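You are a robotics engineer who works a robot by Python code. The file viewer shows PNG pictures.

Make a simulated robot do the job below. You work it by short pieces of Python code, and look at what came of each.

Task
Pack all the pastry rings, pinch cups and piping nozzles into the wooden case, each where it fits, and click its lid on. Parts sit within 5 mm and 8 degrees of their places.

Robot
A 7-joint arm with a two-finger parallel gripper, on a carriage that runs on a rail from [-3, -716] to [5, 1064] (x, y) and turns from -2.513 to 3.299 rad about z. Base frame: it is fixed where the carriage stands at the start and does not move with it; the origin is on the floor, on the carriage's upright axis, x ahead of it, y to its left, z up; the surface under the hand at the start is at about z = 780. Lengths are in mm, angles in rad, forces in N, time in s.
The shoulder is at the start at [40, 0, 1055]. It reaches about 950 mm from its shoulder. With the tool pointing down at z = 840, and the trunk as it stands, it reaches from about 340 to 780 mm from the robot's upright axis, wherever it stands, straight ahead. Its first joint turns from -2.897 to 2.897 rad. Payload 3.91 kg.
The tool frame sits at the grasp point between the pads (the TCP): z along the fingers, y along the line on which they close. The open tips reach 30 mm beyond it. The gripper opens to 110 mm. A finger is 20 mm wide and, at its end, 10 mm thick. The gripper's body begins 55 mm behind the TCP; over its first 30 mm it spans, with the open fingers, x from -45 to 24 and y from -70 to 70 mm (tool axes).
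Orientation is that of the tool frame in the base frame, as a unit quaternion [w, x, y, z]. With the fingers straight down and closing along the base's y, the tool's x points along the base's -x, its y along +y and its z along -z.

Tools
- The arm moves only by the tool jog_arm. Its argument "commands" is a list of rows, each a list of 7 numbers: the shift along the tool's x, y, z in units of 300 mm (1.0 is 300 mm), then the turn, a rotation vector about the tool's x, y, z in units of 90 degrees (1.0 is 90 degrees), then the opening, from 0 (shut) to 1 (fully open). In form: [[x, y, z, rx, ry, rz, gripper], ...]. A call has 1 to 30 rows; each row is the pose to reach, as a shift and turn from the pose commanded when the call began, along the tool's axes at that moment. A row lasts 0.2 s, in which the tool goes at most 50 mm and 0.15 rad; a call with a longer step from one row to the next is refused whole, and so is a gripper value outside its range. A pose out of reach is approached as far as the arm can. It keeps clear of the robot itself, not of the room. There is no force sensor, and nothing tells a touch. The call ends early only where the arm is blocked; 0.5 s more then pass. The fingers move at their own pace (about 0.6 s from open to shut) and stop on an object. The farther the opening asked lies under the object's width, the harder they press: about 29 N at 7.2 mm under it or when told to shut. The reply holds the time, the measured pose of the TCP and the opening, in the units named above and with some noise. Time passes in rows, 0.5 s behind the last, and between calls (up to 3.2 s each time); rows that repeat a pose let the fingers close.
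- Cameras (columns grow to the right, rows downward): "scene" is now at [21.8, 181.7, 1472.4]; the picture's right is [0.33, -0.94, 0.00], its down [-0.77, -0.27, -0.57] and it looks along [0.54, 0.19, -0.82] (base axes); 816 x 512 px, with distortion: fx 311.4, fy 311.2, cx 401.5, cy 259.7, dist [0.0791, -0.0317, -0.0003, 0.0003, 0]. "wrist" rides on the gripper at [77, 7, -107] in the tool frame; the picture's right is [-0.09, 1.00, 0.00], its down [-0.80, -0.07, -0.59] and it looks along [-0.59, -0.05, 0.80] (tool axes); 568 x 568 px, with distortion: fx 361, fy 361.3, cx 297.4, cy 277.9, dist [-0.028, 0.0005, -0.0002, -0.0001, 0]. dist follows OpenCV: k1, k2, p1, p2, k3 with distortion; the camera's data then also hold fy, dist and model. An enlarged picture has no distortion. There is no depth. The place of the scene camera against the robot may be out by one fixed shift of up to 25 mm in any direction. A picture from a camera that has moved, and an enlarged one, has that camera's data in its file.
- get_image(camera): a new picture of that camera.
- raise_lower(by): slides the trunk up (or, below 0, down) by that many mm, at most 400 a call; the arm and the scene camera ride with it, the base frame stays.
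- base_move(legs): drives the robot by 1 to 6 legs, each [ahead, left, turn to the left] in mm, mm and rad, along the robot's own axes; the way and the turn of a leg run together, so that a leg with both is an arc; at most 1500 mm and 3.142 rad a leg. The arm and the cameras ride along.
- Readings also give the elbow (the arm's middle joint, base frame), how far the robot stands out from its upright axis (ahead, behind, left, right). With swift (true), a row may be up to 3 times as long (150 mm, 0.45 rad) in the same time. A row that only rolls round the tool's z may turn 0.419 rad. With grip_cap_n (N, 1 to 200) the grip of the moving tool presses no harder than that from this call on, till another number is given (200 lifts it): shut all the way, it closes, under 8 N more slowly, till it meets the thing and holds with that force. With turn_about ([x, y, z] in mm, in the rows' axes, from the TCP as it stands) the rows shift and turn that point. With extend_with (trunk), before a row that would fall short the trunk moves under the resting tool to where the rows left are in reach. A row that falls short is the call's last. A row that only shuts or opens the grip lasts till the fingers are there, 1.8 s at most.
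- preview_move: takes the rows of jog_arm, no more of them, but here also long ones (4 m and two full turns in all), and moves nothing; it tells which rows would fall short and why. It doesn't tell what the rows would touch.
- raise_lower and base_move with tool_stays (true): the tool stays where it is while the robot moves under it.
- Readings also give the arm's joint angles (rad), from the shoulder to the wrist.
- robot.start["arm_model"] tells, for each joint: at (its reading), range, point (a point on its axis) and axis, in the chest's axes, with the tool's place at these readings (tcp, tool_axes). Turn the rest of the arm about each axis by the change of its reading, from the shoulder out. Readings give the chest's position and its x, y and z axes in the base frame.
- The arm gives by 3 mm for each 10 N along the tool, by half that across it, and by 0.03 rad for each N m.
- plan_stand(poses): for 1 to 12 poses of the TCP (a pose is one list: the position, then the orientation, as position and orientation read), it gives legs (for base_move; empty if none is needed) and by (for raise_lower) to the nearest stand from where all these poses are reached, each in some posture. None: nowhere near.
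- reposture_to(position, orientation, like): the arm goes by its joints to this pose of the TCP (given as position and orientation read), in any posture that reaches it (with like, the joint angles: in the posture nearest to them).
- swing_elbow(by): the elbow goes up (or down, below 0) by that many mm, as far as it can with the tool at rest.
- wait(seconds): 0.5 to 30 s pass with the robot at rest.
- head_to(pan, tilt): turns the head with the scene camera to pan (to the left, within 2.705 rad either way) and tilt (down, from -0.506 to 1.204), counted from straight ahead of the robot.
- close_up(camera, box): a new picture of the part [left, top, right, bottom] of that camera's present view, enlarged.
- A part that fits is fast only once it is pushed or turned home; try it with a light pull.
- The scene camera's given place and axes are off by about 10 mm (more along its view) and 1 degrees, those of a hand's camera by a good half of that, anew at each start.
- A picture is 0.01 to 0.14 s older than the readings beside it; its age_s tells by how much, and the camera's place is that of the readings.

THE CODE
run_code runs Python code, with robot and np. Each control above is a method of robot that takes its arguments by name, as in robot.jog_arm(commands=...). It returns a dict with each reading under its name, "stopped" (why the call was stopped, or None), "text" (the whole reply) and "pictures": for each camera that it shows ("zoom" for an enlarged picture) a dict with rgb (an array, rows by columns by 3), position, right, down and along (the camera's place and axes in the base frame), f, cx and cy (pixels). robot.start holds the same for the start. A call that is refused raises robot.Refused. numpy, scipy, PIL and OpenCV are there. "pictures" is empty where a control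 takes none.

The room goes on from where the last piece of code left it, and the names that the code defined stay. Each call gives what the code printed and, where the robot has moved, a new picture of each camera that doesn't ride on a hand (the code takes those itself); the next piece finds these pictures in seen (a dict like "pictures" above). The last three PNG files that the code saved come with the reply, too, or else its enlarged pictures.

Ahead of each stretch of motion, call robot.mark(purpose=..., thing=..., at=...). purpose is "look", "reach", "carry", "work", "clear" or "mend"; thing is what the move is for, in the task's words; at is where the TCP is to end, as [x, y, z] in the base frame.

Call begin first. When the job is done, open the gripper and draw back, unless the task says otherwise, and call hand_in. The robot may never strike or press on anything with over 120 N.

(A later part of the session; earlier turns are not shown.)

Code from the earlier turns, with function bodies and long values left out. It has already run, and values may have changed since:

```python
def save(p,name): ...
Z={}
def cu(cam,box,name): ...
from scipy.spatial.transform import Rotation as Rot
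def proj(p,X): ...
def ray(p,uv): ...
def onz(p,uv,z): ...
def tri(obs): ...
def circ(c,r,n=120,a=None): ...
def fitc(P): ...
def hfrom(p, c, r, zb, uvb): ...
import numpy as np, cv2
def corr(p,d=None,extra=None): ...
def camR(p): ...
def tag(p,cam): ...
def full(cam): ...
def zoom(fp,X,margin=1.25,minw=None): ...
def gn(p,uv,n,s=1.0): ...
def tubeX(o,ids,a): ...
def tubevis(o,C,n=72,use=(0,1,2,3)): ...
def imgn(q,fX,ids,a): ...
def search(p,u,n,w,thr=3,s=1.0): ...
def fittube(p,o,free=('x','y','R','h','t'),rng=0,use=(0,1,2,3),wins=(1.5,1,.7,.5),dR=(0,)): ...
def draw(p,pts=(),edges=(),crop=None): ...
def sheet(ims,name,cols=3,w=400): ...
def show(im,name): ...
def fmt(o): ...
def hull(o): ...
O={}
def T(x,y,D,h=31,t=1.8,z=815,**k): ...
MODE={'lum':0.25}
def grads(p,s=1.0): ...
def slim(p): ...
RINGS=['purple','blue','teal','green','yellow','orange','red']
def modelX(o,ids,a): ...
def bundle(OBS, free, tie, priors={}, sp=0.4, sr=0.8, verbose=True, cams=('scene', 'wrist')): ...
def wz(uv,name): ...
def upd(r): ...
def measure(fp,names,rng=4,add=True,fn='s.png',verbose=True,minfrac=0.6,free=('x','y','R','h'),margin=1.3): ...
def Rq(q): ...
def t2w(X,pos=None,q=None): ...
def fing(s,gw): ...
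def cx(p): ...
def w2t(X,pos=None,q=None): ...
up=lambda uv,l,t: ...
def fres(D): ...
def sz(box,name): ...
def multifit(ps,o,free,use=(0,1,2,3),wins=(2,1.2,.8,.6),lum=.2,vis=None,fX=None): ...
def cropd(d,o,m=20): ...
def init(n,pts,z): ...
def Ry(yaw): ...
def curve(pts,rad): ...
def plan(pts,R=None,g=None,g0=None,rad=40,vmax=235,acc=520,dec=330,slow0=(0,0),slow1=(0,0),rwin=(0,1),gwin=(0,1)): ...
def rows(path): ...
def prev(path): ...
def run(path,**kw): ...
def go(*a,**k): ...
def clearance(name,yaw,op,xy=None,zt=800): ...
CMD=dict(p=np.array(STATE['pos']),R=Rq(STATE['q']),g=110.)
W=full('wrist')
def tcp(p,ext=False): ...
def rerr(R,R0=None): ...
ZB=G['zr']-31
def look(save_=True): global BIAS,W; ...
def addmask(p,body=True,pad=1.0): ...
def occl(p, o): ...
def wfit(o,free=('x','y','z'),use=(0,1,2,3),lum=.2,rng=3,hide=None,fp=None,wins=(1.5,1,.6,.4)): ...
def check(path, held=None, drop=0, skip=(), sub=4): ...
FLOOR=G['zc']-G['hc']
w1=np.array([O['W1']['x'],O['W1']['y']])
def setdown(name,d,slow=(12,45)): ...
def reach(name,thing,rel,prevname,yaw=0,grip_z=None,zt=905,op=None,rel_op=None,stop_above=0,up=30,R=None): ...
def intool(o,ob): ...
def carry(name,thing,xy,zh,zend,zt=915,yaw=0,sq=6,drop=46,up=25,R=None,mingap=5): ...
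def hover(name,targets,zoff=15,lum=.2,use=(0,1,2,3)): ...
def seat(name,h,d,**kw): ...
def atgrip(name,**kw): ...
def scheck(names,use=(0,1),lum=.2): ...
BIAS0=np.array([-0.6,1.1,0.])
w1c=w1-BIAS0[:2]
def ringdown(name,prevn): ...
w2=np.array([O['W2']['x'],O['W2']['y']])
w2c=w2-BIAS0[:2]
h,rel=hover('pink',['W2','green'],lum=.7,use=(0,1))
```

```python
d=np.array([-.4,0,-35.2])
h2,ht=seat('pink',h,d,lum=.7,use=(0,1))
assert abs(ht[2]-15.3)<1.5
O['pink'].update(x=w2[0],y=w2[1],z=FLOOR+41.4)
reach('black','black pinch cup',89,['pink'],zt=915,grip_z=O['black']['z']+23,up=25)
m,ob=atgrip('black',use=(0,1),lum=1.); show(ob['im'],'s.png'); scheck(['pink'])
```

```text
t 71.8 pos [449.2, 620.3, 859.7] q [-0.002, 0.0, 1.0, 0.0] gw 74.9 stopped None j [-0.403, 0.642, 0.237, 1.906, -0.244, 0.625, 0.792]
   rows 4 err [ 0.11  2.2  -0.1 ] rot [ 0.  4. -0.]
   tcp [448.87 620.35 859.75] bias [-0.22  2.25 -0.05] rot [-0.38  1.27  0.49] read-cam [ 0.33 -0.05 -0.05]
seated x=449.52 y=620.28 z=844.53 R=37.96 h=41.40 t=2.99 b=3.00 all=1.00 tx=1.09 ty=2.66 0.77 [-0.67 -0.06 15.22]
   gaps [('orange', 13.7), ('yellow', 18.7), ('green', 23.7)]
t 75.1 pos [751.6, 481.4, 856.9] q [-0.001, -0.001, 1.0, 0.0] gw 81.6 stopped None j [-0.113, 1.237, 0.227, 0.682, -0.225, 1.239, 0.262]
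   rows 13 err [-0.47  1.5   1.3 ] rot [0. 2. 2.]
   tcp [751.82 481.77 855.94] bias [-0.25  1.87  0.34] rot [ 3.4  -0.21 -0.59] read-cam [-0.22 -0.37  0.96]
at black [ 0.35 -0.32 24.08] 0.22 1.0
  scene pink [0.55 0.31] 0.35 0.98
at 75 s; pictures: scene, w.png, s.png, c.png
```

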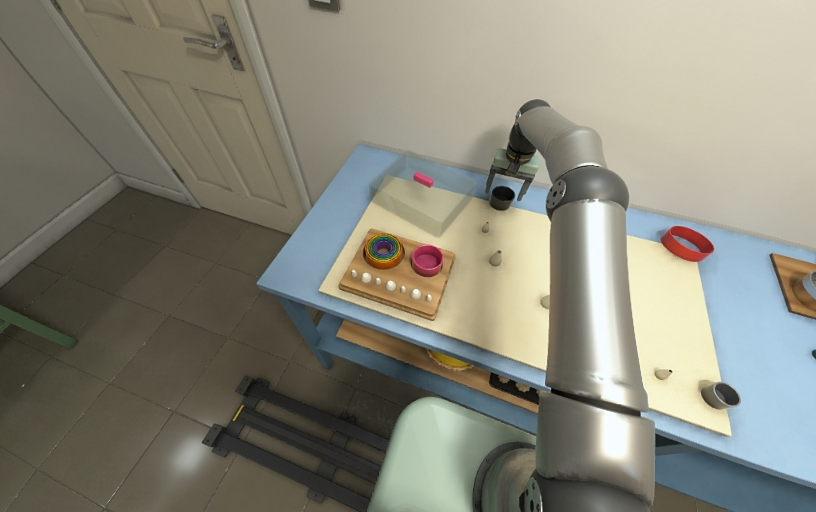

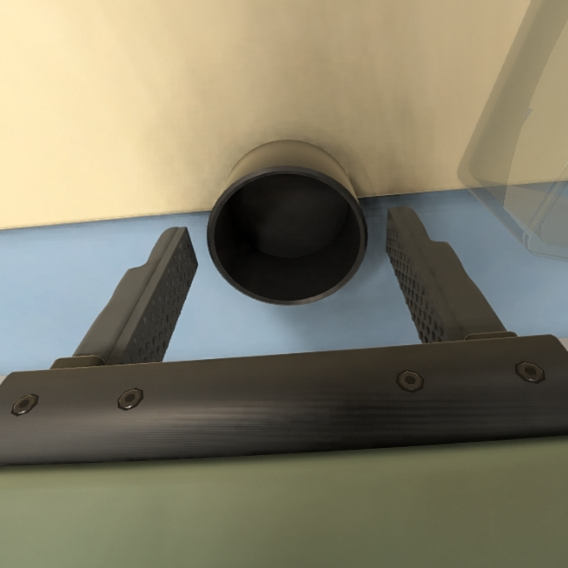

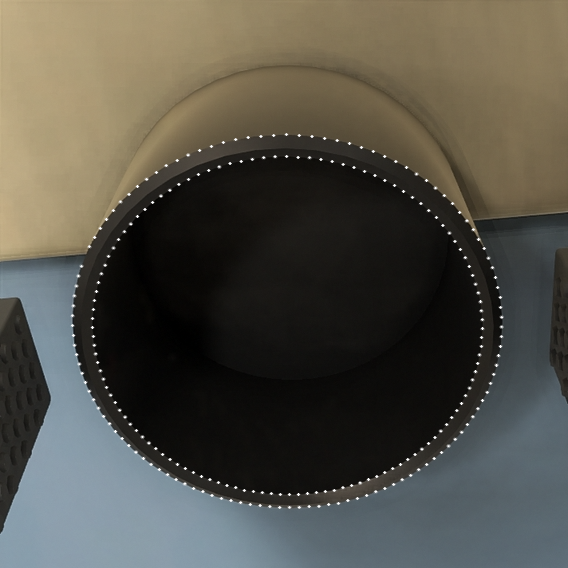

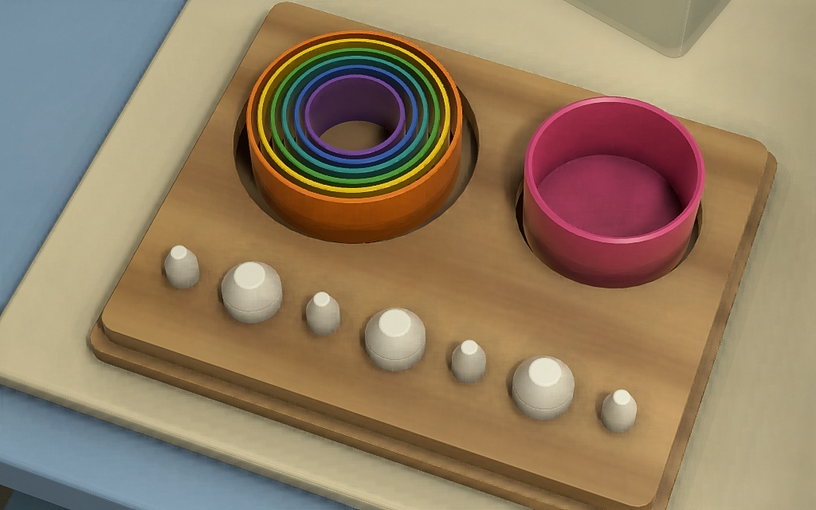

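```python
carry('black','black pinch cup',w2c-[0,.5],921,FLOOR+41.4+31,zt=942,drop=63,up=35)
h,rel=hover('black',['pink','green'],zoff=24,lum=.8,use=(0,1)); print(rel['green'][:2]+w2-w1-[.3,.4])
```

```text
gaps [('pink', 12.9), ('Q0', 22.9), ('Q16', 22.9)]
t 78.2 pos [448.8, 618.6, 922.5] q [-0.001, -0.001, 1.0, 0.001] gw 64.9 stopped None j [-0.365, 0.529, 0.281, 1.892, -0.202, 0.749, 0.756]
   rows 13 err [-0.69  1.    1.5 ] rot [2. 2. 2.]
   tcp [448.57 617.83 920.6 ] bias [-0.92  0.22 -0.4 ] rot [3.03 0.33 0.66] read-cam [0.23 0.77 1.9 ]
held x=448.23 y=617.86 z=896.24 R=32.97 h=38.59 t=3.01 b=3.00 all=1.00 tx=-1.72 ty=3.17 0.2 0.88 [ 0.33 -0.04 24.36]
pink x=449.13 y=619.01 z=844.82 R=37.96 h=41.40 t=2.99 b=3.00 all=1.00 0.29 0.45 rel [  0.9    1.15 -51.42]
green x=444.17 y=734.85 z=834.91 R=36.82 h=31.06 t=2.06 0.58 0.61 rel [ -4.05 116.99 -61.34]
[0.09 0.67]
at 78 s; pictures: scene, w.png, s.png
```

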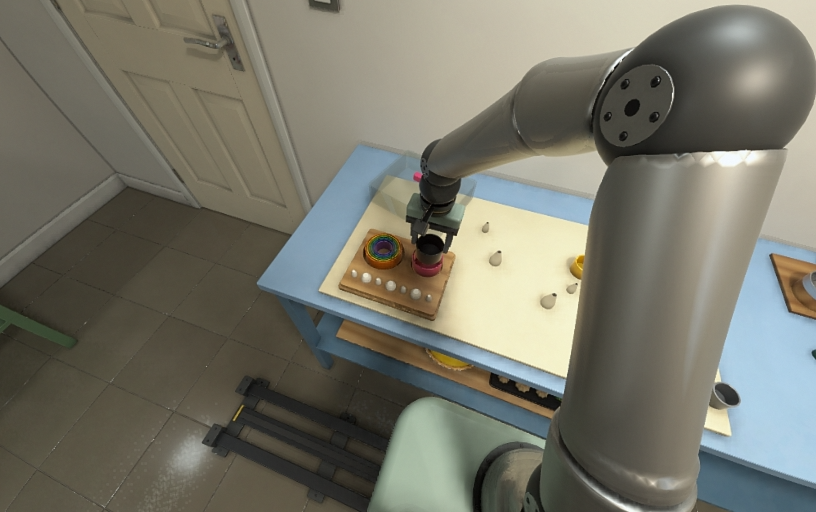

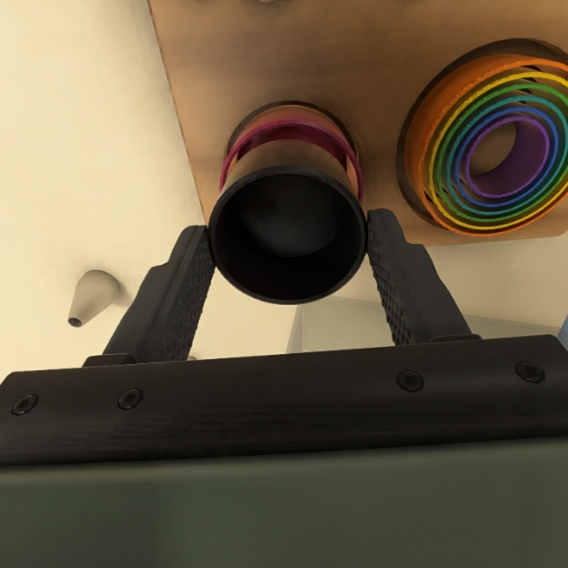

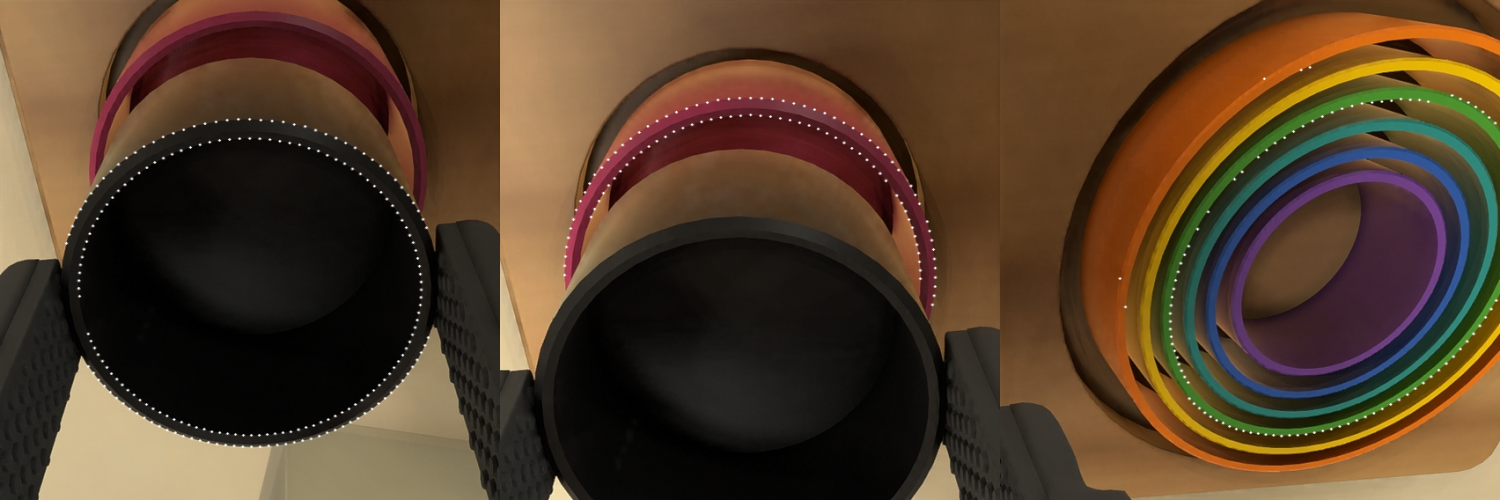

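```python
def cupdown(name,outer,xy=None):
    z0=intool(h,dict(p=W))[0][2]; r=rel[outer]; d=np.r_[r[:2] if xy is None else xy,r[2]+(30-z0)+.7]; print(d)
    assert np.abs(d[:2]).max()<3
    h2,ht=seat(name,h,d,lum=.8,use=(0,1))
    t,ob2=wfit(O[outer],hide=h2,rng=2,use=(0,1),lum=.7); tt,Rt=intool(t,ob2); print('outer rel',Rt@(tt-ht),'tip gap',tt[2]-30,ob2['frac']); show(ob2['im'],'s.png')
    assert abs(ht[2]-z0)<1.5
    return Rt@(tt-ht)
cupdown('black','pink',xy=[.7,1.0])
```

```text
[  0.7    1.   -45.08]
t 79.4 pos [450.1, 620.4, 876.3] q [-0.001, -0.001, 1.0, 0.001] gw 64.9 stopped None j [-0.391, 0.611, 0.251, 1.904, -0.232, 0.653, 0.778]
   rows 4 err [-0.09  1.8   0.38] rot [2. 2. 2.]
   tcp [449.38 619.99 875.18] bias [-0.8   1.39 -0.74] rot [ 3.95 -0.78  0.19] read-cam [0.72 0.41 1.12]
seated x=449.06 y=620.06 z=850.85 R=32.97 h=38.59 t=3.01 b=3.00 all=1.00 tx=-0.58 ty=1.66 0.87 [ 0.34 -0.03 24.33]
outer rel [ 0.13  0.05 -7.07] tip gap 1.4022579172979803 0.20833333333333334
at 79 s; pictures: scene, s.png
```

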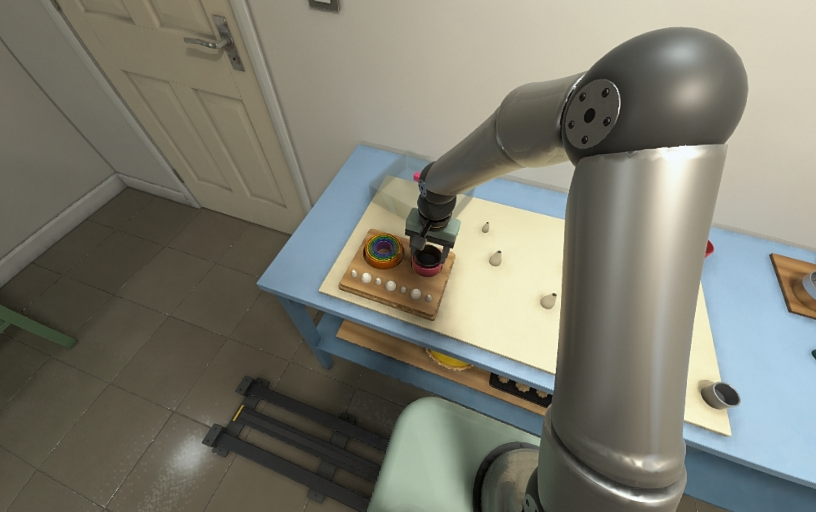

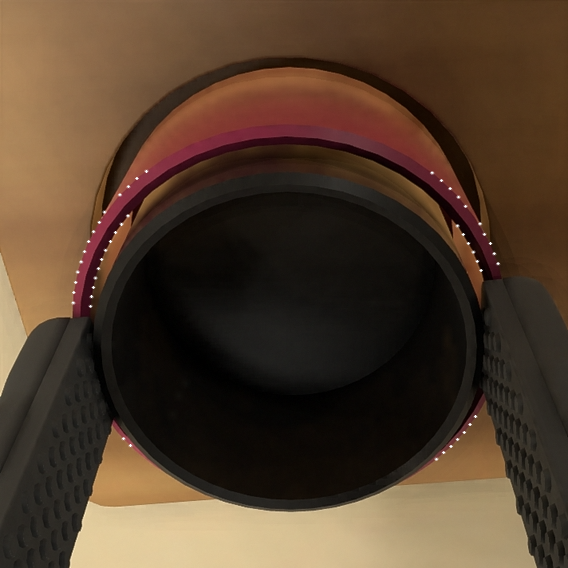

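```python
O['black'].update(x=w2[0],y=w2[1],z=FLOOR+41.4)
reach('ycup','yellow pinch cup',76,['pink','black'],zt=905,grip_z=O['ycup']['z']+23.3,up=10)
m,ob=atgrip('ycup',use=(0,1),lum=.8); scheck(['pink','black'])
```

```text
gaps [('orange', 22.7), ('yellow', 27.2), ('green', 31.8)]
t 83.1 pos [579.0, 247.6, 853.9] q [0.001, -0.001, 1.0, 0.0] gw 72.4 stopped None j [0.349, 0.757, 0.229, 1.698, -0.239, 0.712, -0.003]
   rows 14 err [0.23 1.78 1.34] rot [-0. -2.  2.]
   tcp [578.84 247.96 852.44] bias [ 0.07  2.14 -0.12] rot [ 2.99 -4.07  1.16] read-cam [ 0.16 -0.36  1.46]
at ycup [ 0.54 -0.44 23.48] 0.25 0.98
  scene pink [0.46 0.34] 0.38 0.98
  scene black [0.82 0.31] 0.39 0.94
at 83 s; pictures: scene, w.png, c.png
```

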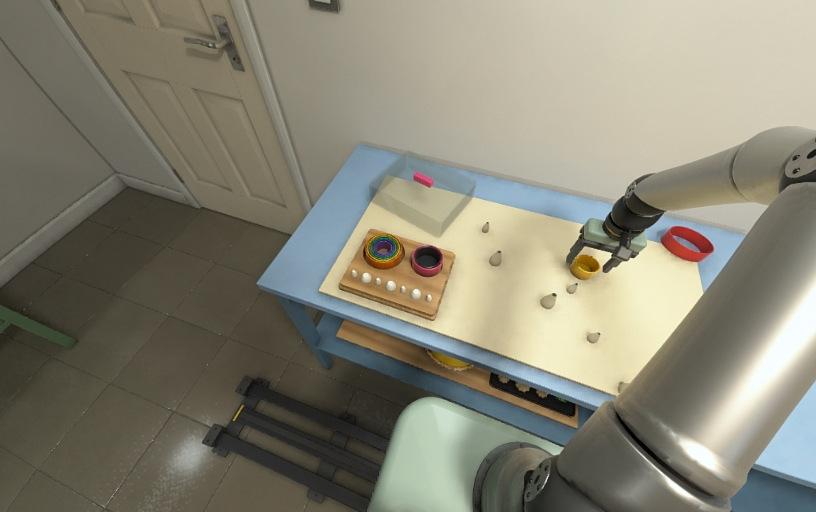

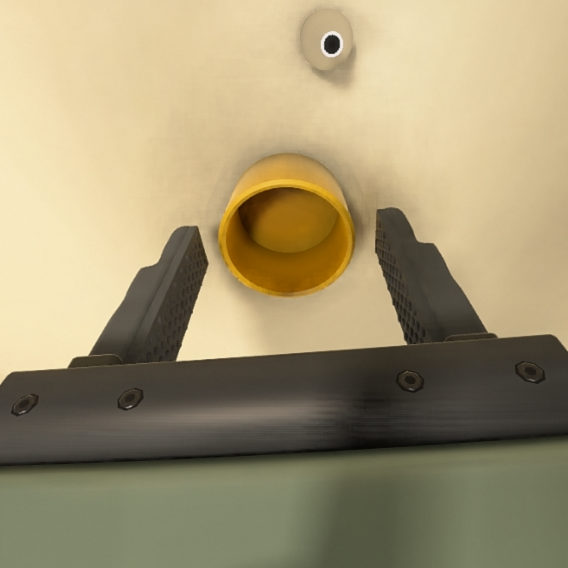

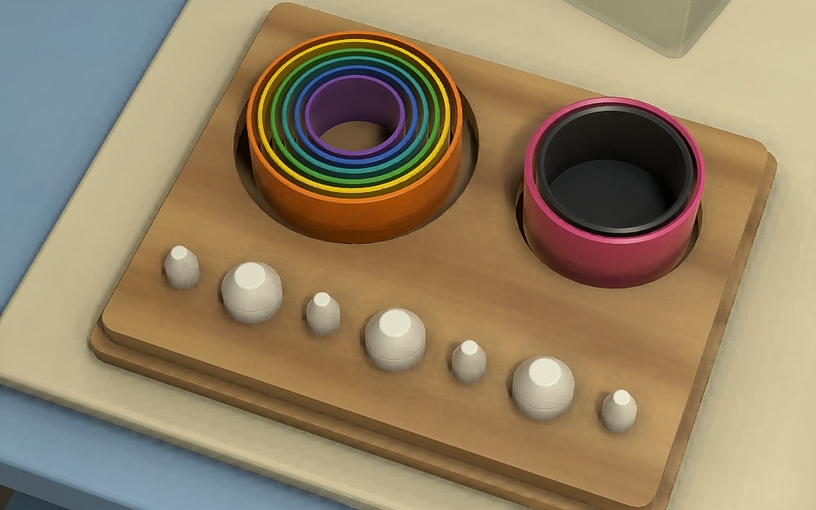

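```python
carry('ycup','yellow pinch cup',w2c+[1,.3],916,FLOOR+41.4+31,zt=930,drop=59,up=30)
h,rel=hover('ycup',['black','pink'],zoff=23.5,lum=.8,use=(0,1))
```

```text
gaps [('pink', 11.9), ('black', 11.9), ('L1', 33.2)]
t 86.5 pos [450.0, 619.4, 916.6] q [0.001, -0.001, 1.0, 0.0] gw 54.4 stopped None j [-0.339, 0.543, 0.316, 1.892, -0.241, 0.742, 0.789]
   rows 14 err [-0.49  1.    0.6 ] rot [-0. -2.  2.]
   tcp [448.49 619.3  914.82] bias [-1.99  0.9  -1.18] rot [ 0.84 -3.72 -0.58] read-cam [1.51 0.1  1.78]
held x=448.44 y=619.30 z=894.17 R=27.97 h=35.24 t=3.02 b=3.00 all=1.00 tx=19.25 ty=39.47 0.5 0.48 [ 0.13 -0.02 20.65]
black x=447.59 y=619.85 z=844.71 R=32.97 h=38.59 t=3.01 b=3.00 all=1.00 0.31 0.49 rel [ -0.85   0.55 -49.47]
pink x=447.89 y=619.97 z=843.69 R=37.96 h=41.40 t=2.99 b=3.00 all=1.00 0.3 0.55 rel [ -0.55   0.67 -50.48]
at 87 s; pictures: scene, w.png, s.png
```

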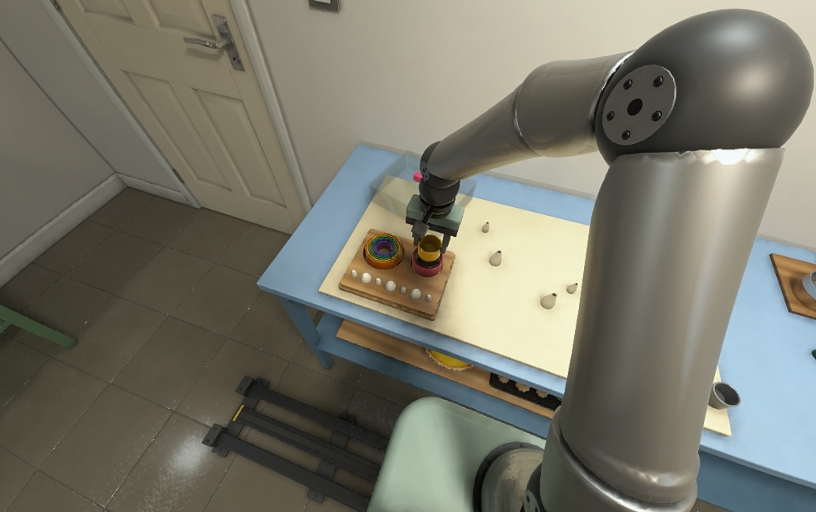

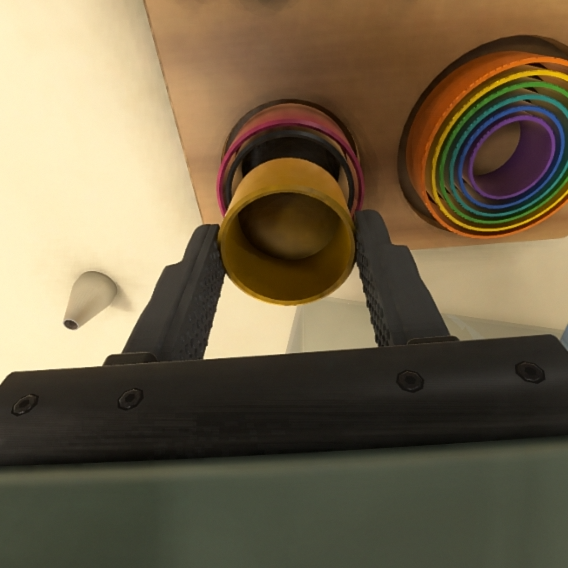

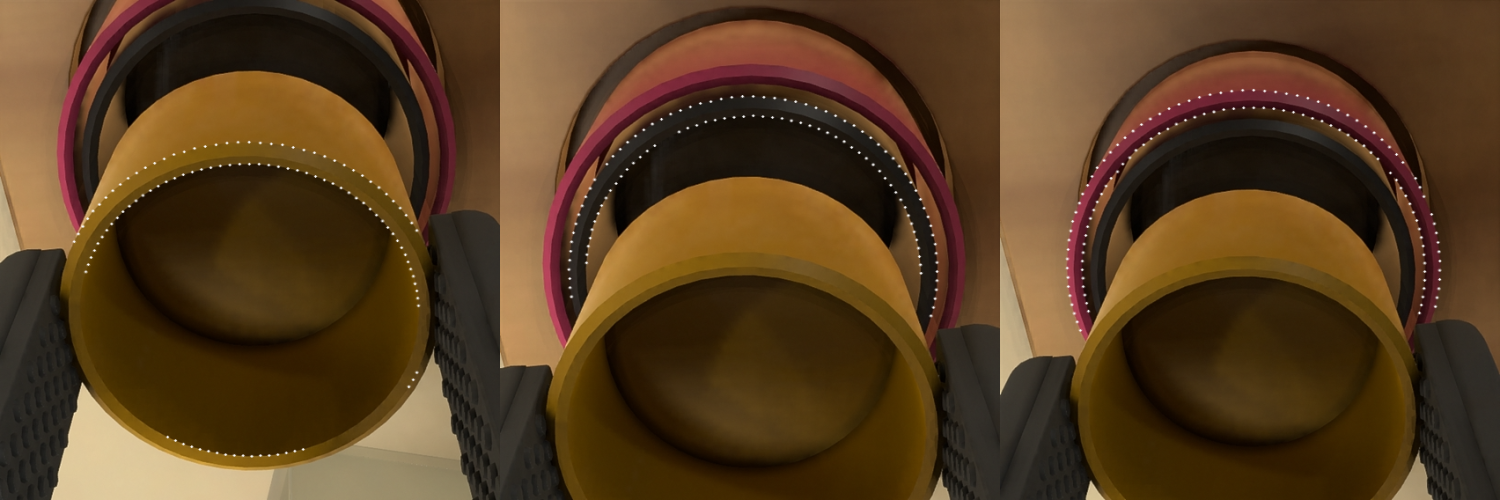

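```python
def heldfit(name,zs,lum=.8,use=(0,1),tys=(0.,)):
    pos,R=tcp(W); o0=dict(O[name],x=pos[0],y=pos[1],z=pos[2]-np.mean(zs),tx=0.,ty=0.)
    p=addmask(zoom(W,hull(o0),1.4)); MODE['lum']=lum; res=[]
    for z in zs:
        for ty in tys:
            o=dict(o0,z=pos[2]-z,ty=ty); o,ob=fittube(p,o,free=('x','y'),rng=5,use=use,wins=(1,)); o,ob=fittube(p,o,free=('x','y','z','tx','ty'),use=use,wins=(1.2,1,.6,.4))
            res.append((ob['frac'],o,ob))
    res.sort(key=lambda r:-r[0])
    for f,o,ob in res[:3]: print(round(f,2),round(ob['rms'],2),intool(o,ob)[0],round(o['tx']),round(o['ty']))
    slim(p); MODE['lum']=.2; f,o,ob=res[0]; ob['im']=draw(p,edges=[ob['e']]); return o,ob
h,ob=heldfit('ycup',(19,21,23,25),tys=(-60.,0.,60.),use=(0,1,3)); show(ob['im'],'s.png')
```

```text
0.71 0.63 [ 0.79 -0.01 17.74] -3 -4
0.71 0.63 [ 0.79 -0.01 17.74] -2 -4
0.7 0.63 [ 0.79 -0.01 17.74] -3 -4
at 87 s; pictures: s.png
```

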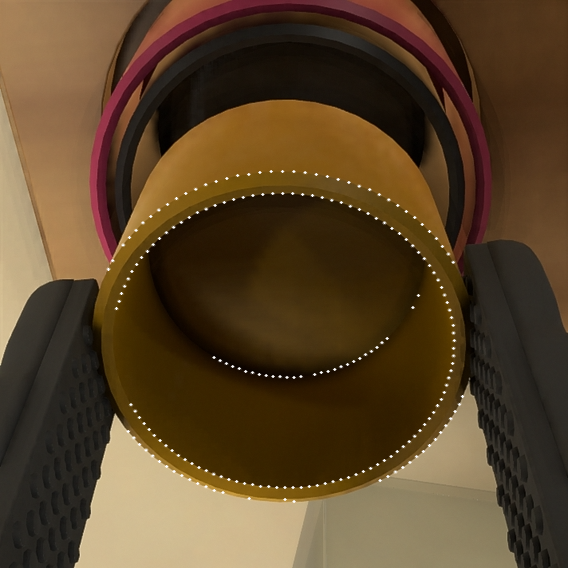

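```python
ht,Rt=intool(h,ob)
for k in('black','pink'):
    t,ob2=wfit(O[k],hide=h,rng=2,use=(0,1),lum=.7); rel[k]=Rt@(intool(t,ob2)[0]-ht); print(k,rel[k])
cupdown('ycup','black',xy=(rel['black'][:2]+rel['pink'][:2])/2)
```

```text
black [ -0.2    0.55 -52.28]
pink [  0.12   0.66 -53.4 ]
[ -0.04   0.6  -39.32]
t 87.7 pos [449.9, 620.2, 877.6] q [0.001, -0.001, 1.0, 0.001] gw 54.4 stopped None j [-0.365, 0.614, 0.286, 1.902, -0.271, 0.658, 0.812]
   rows 4 err [-0.55  1.19  0.92] rot [ 2. -2.  2.]
   tcp [449.2  619.7  876.39] bias [-1.26  0.69 -0.29] rot [ 0.29 -4.53  1.49] read-cam [0.7  0.5  1.21]
seated x=448.81 y=619.66 z=858.12 R=27.97 h=35.24 t=3.02 b=3.00 all=1.00 tx=0.68 ty=-21.86 0.79 [ 0.47 -0.04 18.27]
outer rel [ -0.39  -0.36 -12.67] tip gap 0.9411124178044226 0.16666666666666666
at 88 s; pictures: scene, s.png
```

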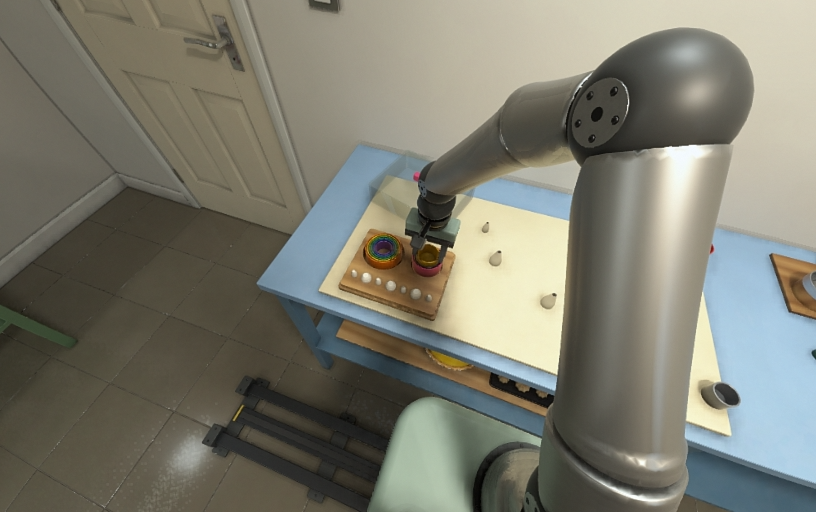

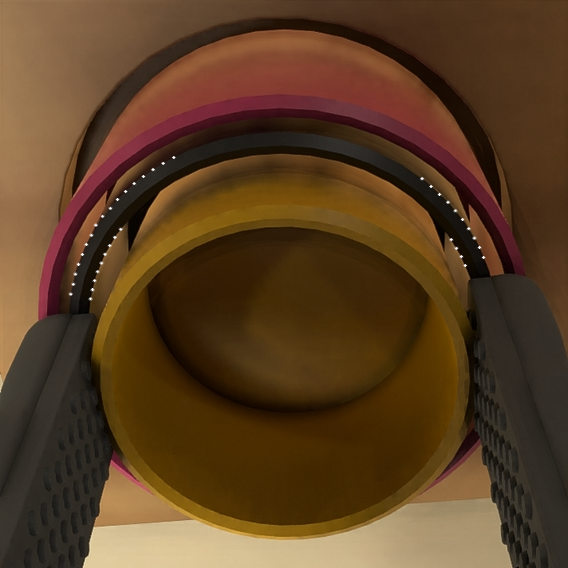

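```python
O['ycup'].update(x=w2[0],y=w2[1],z=FLOOR+41.4)
reach('gcup','grey pinch cup',64,['pink','black','ycup'],zt=905,grip_z=O['gcup']['z']+23.3,up=10)
m,ob=atgrip('gcup',use=(0,1),lum=1.); scheck(['pink','black','ycup'])
```

```text
gaps [('orange', 28.0), ('yellow', 32.6), ('green', 37.3)]
t 92.2 pos [355.1, -3.2, 848.4] q [0.0, 0.001, 1.0, 0.001] gw 62.3 stopped None j [0.969, 0.625, 0.155, 1.979, -0.173, 0.552, -0.693]
   rows 19 err [ 0.83  1.8  -0.98] rot [ 2.  0. -2.]
   tcp [354.33  -4.56 849.07] bias [ 0.06  0.44 -0.32] rot [ 2.83 -0.53 -4.13] read-cam [ 0.77  1.36 -0.67]
at gcup [ 0.24  0.   23.31] 0.28 1.0
  scene pink [0.59 0.3 ] 0.4 0.98
  scene black [0.83 0.21] 0.53 0.94
  scene ycup [-0.72  0.03] 0.75 0.65
at 92 s; pictures: scene, w.png, c.png
```

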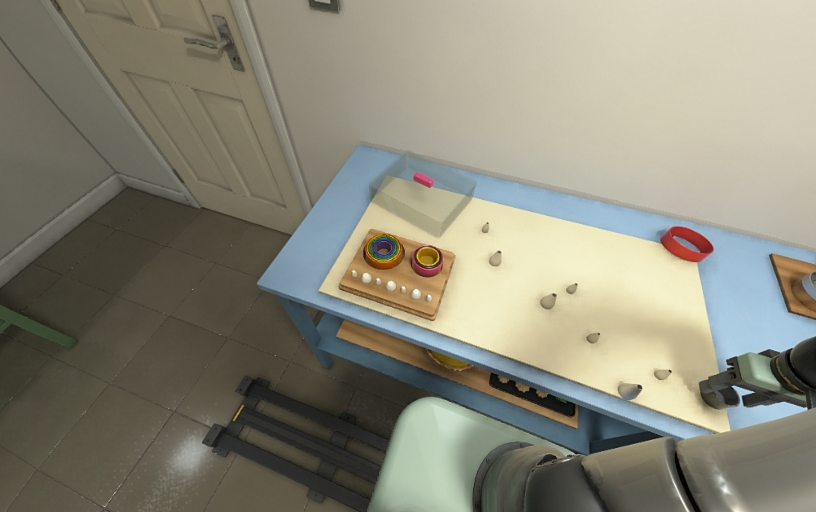

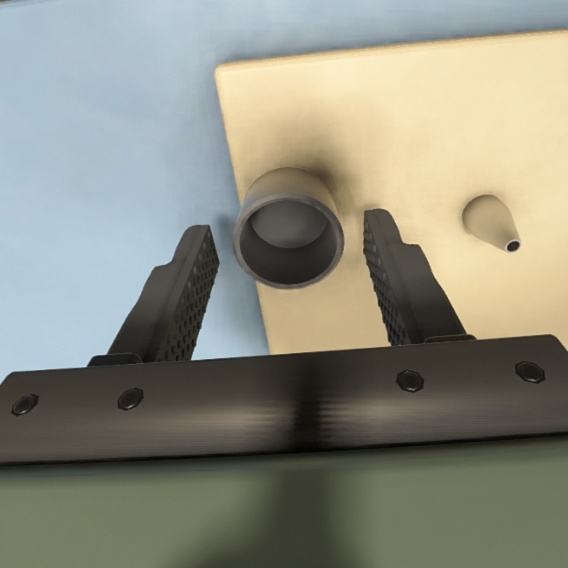

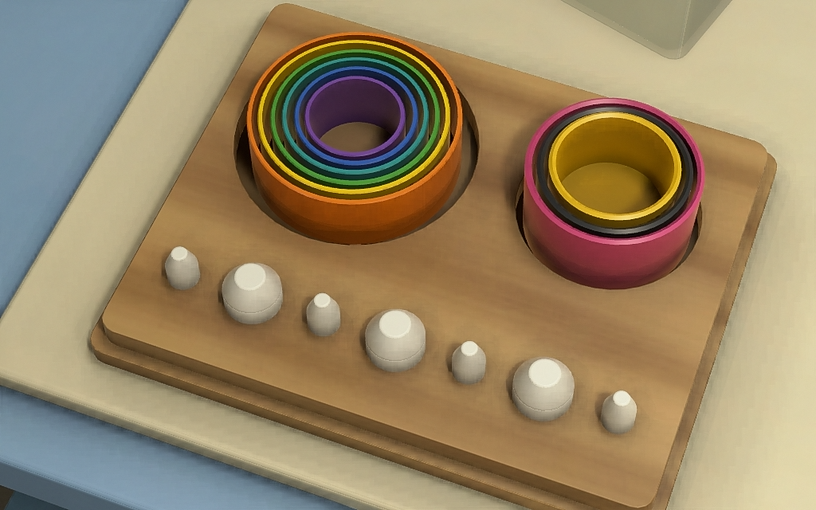

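```python
S=full('scene'); Sy=zoom(S,hull(O['pink']),1.0)
for dz,dx in((0,2),(4,0)):
    o,D=multifit([Sy],dict(O['ycup'],z=O['ycup']['z']+dz,x=O['ycup']['x']+dx+.5),('x','y','z'),use=(0,1),lum=.8,wins=(1.2,.8,.6)); print(fmt(o),D[0]['rms'],D[0]['frac'])
show(cv2.resize(cropd(D[0],O['pink']),None,fx=3,fy=3,interpolation=cv2.INTER_CUBIC),'c.png')
carry('gcup','grey pinch cup',w2c+[1.5,.3],916,FLOOR+41.4+31,zt=928,drop=56,up=30)
look(); h,ob=heldfit('gcup',(19,21,23,25),lum=1.); show(ob['im'],'s.png')
```

```text
x=450.30 y=619.75 z=846.91 R=27.97 h=35.24 t=3.02 b=3.00 all=1.00 0.2703570222391287 1.0
x=450.30 y=619.75 z=846.92 R=27.97 h=35.24 t=3.02 b=3.00 all=1.00 0.2695733575818209 1.0
   gaps [('pink', 14.9), ('ycup', 14.9), ('black', 14.9)]
t 96.6 pos [450.8, 619.0, 916.8] q [-0.001, 0.001, 1.0, 0.0] gw 44.8 stopped None j [-0.29, 0.557, 0.379, 1.885, -0.288, 0.754, 0.829]
   rows 19 err [-0.19  0.6   0.8 ] rot [ 0.  2. -2.]
   tcp [451.49 619.11 916.29] bias [0.5  0.71 0.29] rot [ 1.56 -2.   -4.03] read-cam [-0.69 -0.11  0.51]
0.83 0.22 [ 0.82 -0.04 23.33] 1 -1
0.82 0.22 [ 0.81 -0.04 23.34] 1 -1
0.82 0.22 [ 0.81 -0.04 23.35] 1 -1
at 97 s; pictures: scene, c.png, w.png, s.png
```

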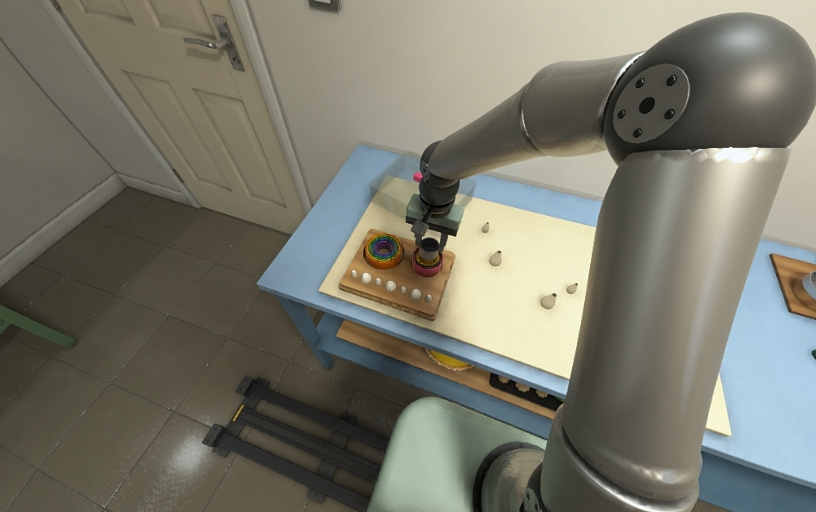

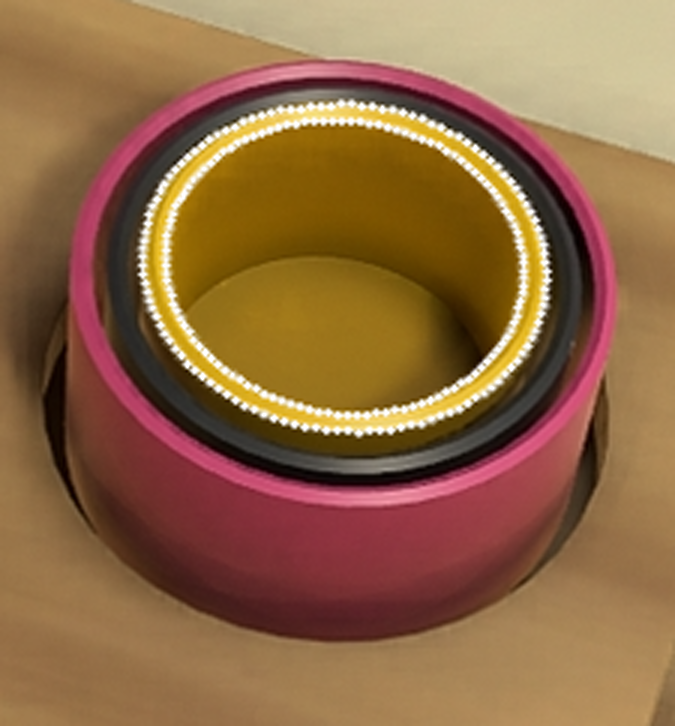

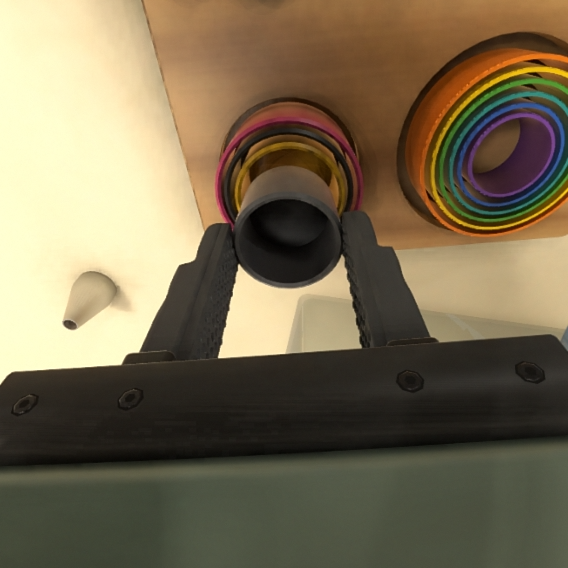

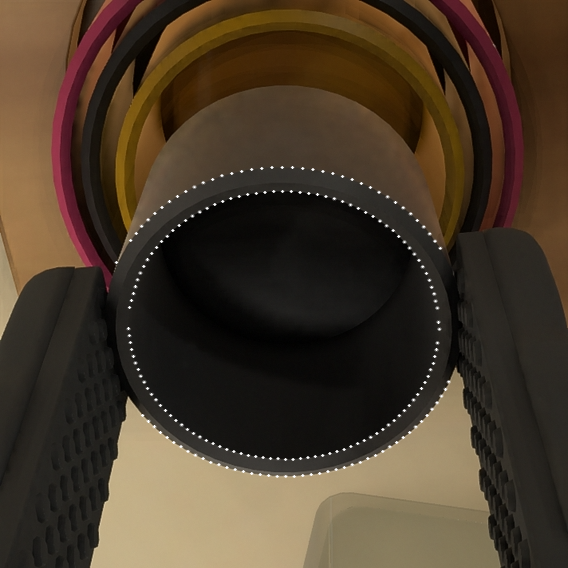

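```python
ht,Rt=intool(h,ob); ims=[]; rel={}
for k in('pink','black','ycup'):
    t,ob2=wfit(O[k],hide=h,rng=3,use=(0,1),lum=.8); rel[k]=Rt@(intool(t,ob2)[0]-ht); print(k,fmt(t),rel[k],round(ob2['rms'],2),round(ob2['frac'],2)); ims.append(ob2['im'])
    o,D=multifit([Sy,ob2['p']],t,('x','y','z'),use=(0,1),lum=.8,wins=(1.5,1,.6)); print('  stereo',fmt(o),[(round(d['rms'],2),round(d['frac'],2)) for d in D])
sheet(ims,'s.png',cols=3,w=500)
```

```text
pink x=449.80 y=619.27 z=845.31 R=37.96 h=41.40 t=2.99 b=3.00 all=1.00 [ -0.92   0.16 -47.64] 0.28 0.57
  stereo x=449.85 y=619.30 z=844.84 R=37.96 h=41.40 t=2.99 b=3.00 all=1.00 [(np.float64(0.56), np.float64(0.96)), (np.float64(0.53), np.float64(0.56))]
black x=449.44 y=619.16 z=846.44 R=32.97 h=38.59 t=3.01 b=3.00 all=1.00 [ -1.27   0.05 -46.51] 0.34 0.58
  stereo x=449.62 y=619.17 z=845.51 R=32.97 h=38.59 t=3.01 b=3.00 all=1.00 [(np.float64(0.63), np.float64(0.92)), (np.float64(0.64), np.float64(0.53))]
ycup x=450.50 y=619.54 z=847.53 R=27.97 h=35.24 t=3.02 b=3.00 all=1.00 [ -0.21   0.43 -45.43] 0.28 0.52
  stereo x=450.76 y=619.60 z=846.45 R=27.97 h=35.24 t=3.02 b=3.00 all=1.00 [(np.float64(0.48), np.float64(1.0)), (np.float64(0.66), np.float64(0.48))]
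at 97 s; pictures: s.png
```

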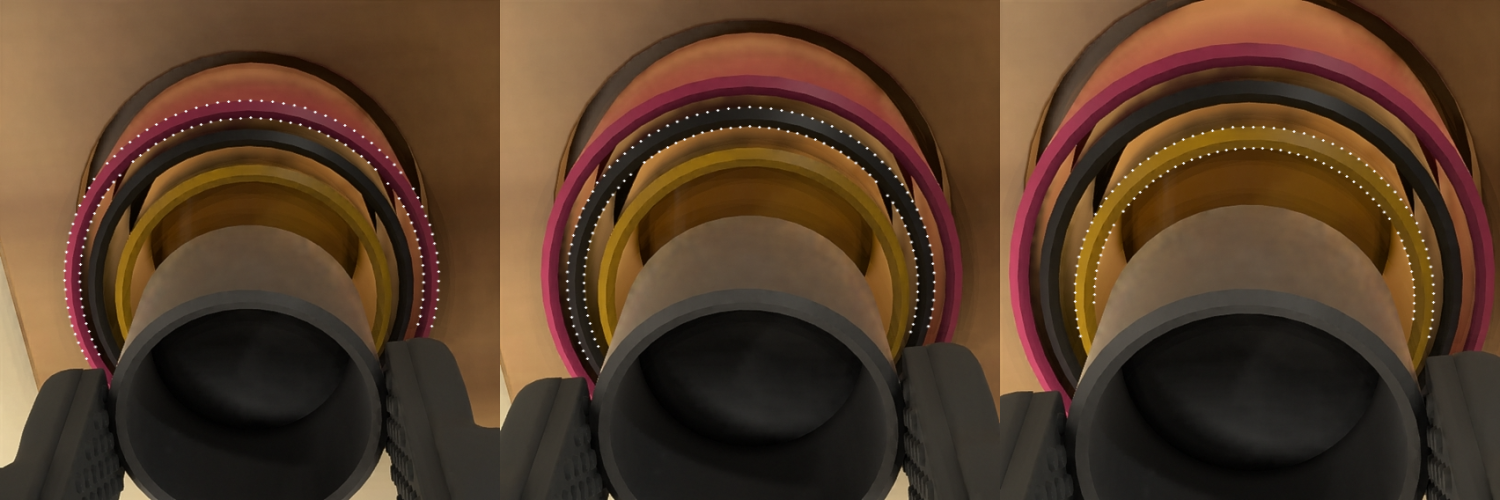

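```python
O['ycup'].update(x=450.,y=619.6,z=847.); O['black']['z']=846.
cupdown('gcup','ycup',xy=[-.6,.3])
def rev(o,prof,n=200):
    a=np.linspace(0,2*np.pi,n); return np.concatenate([np.c_[o['x']+r*np.cos(a),o['y']+r*np.sin(a),np.full(n,z)] for r,z in prof])
def outline(p,X,pad=25,sc=4,q=None):
    q=cx(p) if q is None else q; u=proj(q,X); lo=np.maximum(u.min(0)-pad,0).astype(int); hi=(u.max(0)+pad).astype(int)
    im=cv2.resize(p['rgb'][lo[1]:hi[1],lo[0]:hi[0]].astype('uint8'),None,fx=sc,fy=sc,interpolation=cv2.INTER_CUBIC)
    v=((u-lo+.5)*sc-.5).astype(np.float32); H=cv2.convexHull(v)[:,0]; H=np.r_[H,H[:1]]; s=np.r_[0,np.cumsum(np.linalg.norm(np.diff(H,axis=0),axis=1))]
    for t in np.arange(0,s[-1],18): cv2.circle(im,(int(np.interp(t,s,H[:,0])),int(np.interp(t,s,H[:,1]))),1,(255,0,0),-1)
    return im
PL=[(15,ZB),(15,ZB+12),(5.5,ZB+44)]; PS=[(9.5,ZB),(9.5,ZB+9),(3.2,ZB+31)]
ims=[outline(Z['c'],rev(O['L1'],PL)),outline(Z['f'],rev(O['L2'],PL)),outline(Z['e'],rev(O['L3'],PL)),outline(Z['blk1'],rev(O['S1'],PS)),outline(Z['c'],rev(O['S1'],PS)),outline(Z['f'],rev(O['S2'],PS)),outline(Z['f'],rev(O['S3'],PS)),outline(Z['e'],rev(O['S4'],PS))]
sheet(ims,'n.png',cols=4,w=400)
```

```text
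[ -0.6    0.3  -38.06]
t 97.9 pos [450.1, 619.6, 877.7] q [-0.001, 0.001, 1.0, 0.0] gw 44.8 stopped None j [-0.319, 0.623, 0.344, 1.901, -0.319, 0.672, 0.857]
   rows 4 err [-0.29  0.9  -0.24] rot [ 0.  2. -2.]
   tcp [450.02 619.12 877.55] bias [-0.37  0.42 -0.38] rot [-0.13 -1.39 -4.16] read-cam [0.08 0.48 0.15]
seated x=449.29 y=619.09 z=854.16 R=22.97 h=32.07 t=3.02 b=3.00 all=1.00 tx=-1.32 ty=-5.55 0.76 [ 0.76 -0.03 23.39]
outer rel [ 1.06  0.18 -7.51] tip gap 0.9039287668534897 0.17083333333333334
at 98 s; pictures: scene, s.png, n.png
```

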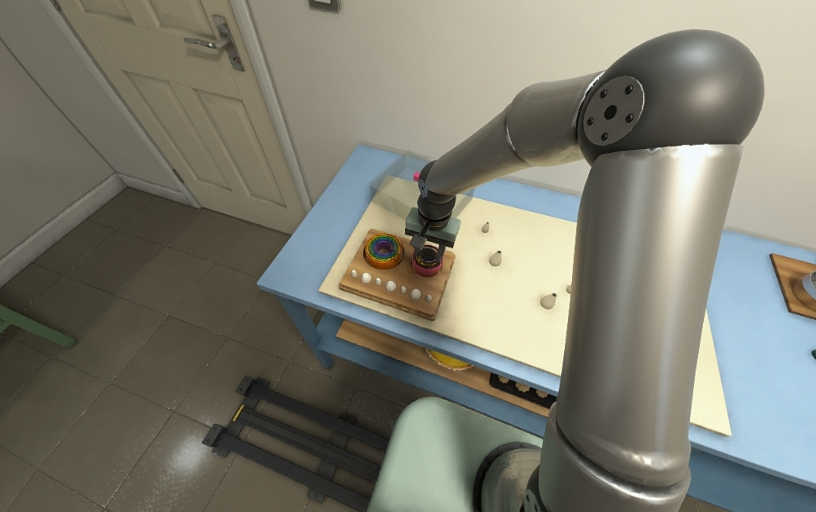

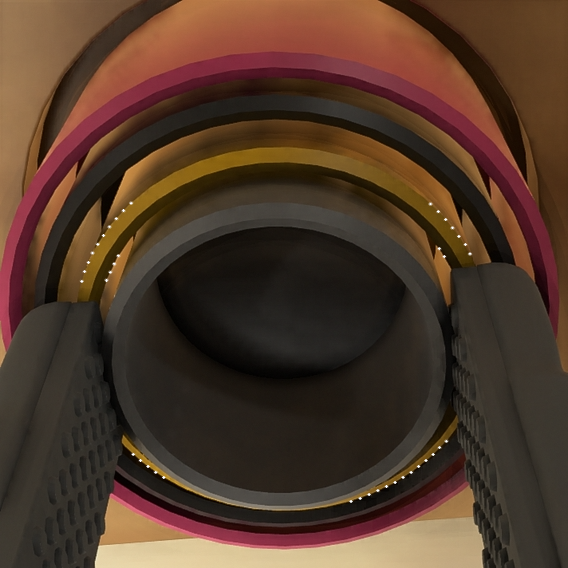

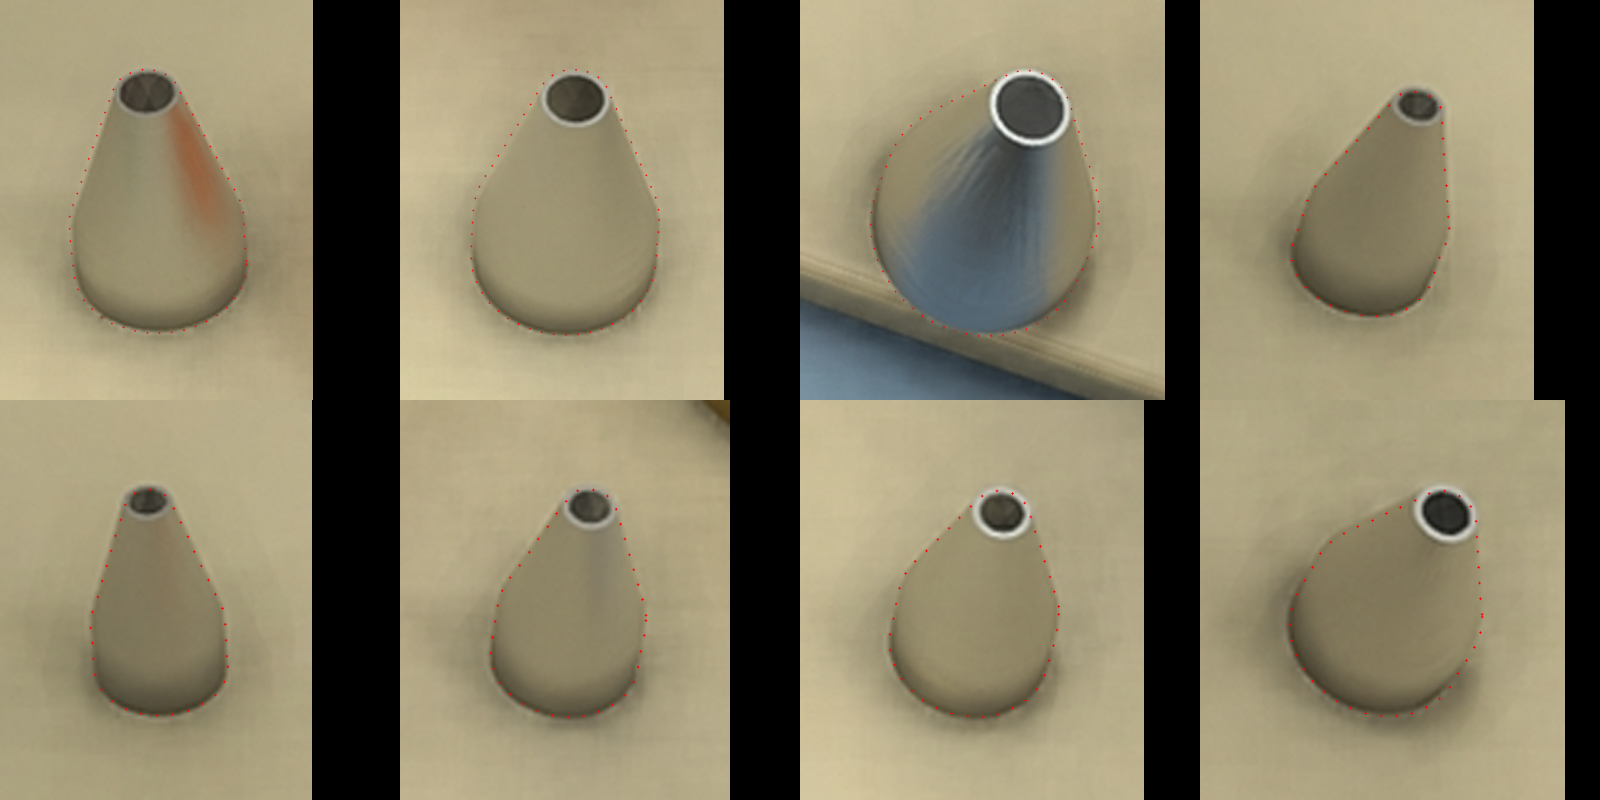

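```python
lib5=r'''
_tubeX0=tubeX
def tubeX(o,ids,a):
    if 'Rb' not in o: return _tubeX0(o,ids,a)
    r=np.where(ids==0,o['R'],np.where(ids==1,o['R']-o['t'],o['Rb'])); z=np.where(ids<2,0,-o['h'])
    P=np.c_[r*np.cos(a),r*np.sin(a),z]
    if 'tx' in o: P=P@Rot.from_rotvec([o['tx']/1000,o['ty']/1000,0]).as_matrix().T
    return P+[o['x'],o['y'],o['z']]
def nz(k,**kw):
    o=O[k]; d=dict(R=5.5,t=.95,Rb=14.7,h=43.8) if k[0]=='L' else dict(R=3.6,t=.9,Rb=9.5,h=31.)
    return {**dict(x=o['x'],y=o['y'],z=o['z'],all=True),**d,**kw}
'''
exec(lib5)
O['gcup'].update(x=449.5,y=619.3,z=848.)
def nreach(k,thing,relw,prevs,up=30,zt=900):
    reach(k,thing,relw,prevs,yaw=90,zt=zt,grip_z=ZB+33.6,op=2*O[k]['R']+15,up=up)
    pos,R=look(); m,ob=wfit(nz(k),free=('x','y','z'),use=(0,1,2),lum=1.,rng=2.5,wins=(.6,.5,.4,.3)); ht=intool(m,ob)[0]
    print('at',k,fmt(m),ht,'tip over board',ht[2]+m['h']-30,round(ob['rms'],2),round(ob['frac'],2)); show(ob['im'],'s.png'); return m,ob
c=CMD['p']; o=O['S1']
print(prev([(np.array([o['x'],o['y'],827.]),Ry(90),30),(np.array([354.,778,848]),Ry(90),30),(np.array([304.,155,900]),Ry(90),30),(np.array([304.,155,827]),Ry(90),30),(np.array([364.,90,827]),Ry(90),30)]))
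m,ob=nreach('S1','small piping nozzle',56,['pink','black','ycup','gcup'],up=8,zt=910)
scheck(['pink','black','ycup','gcup'])
```

```text
would fall short: row 3 (row 3: joint 4 at its end (1 is at the shoulder); short by 217.0 mm and 0.0 rad; another posture of the arm reaches the last pose; with extend_with the robot looks for a place from which the rows are in reach)
   gaps [('orange', 32.4), ('yellow', 37.1), ('green', 41.8)]
t 101.8 pos [629.3, 502.2, 828.1] q [-0.002, -0.707, 0.708, 0.0] gw 34.6 stopped None j [0.138, 1.03, 0.651, 1.428, -0.709, 0.93, -0.859]
   rows 16 err [-1.3   1.9   0.49] rot [-2.83  2.83 -1.41]
   tcp [631.45 501.43 826.04] bias [ 0.85  1.13 -1.57] rot [-1.3   1.01 -4.11] read-cam [-2.15  0.77  2.06]
at S1 x=632.02 y=501.50 z=823.65 all=1.00 R=3.60 t=0.90 Rb=9.50 h=31.00 [-0.08 -0.57  2.39] tip over board 3.3862895711442675 0.87 0.46
  scene pink [0.48 0.27] 0.39 0.98
  scene black [0.07 0.07] 0.52 0.93
  scene ycup [1.24 0.51] 0.28 1.0
  scene gcup [0.19 0.15] 0.29 1.0
at 102 s; pictures: scene, w.png, s.png, c.png
```

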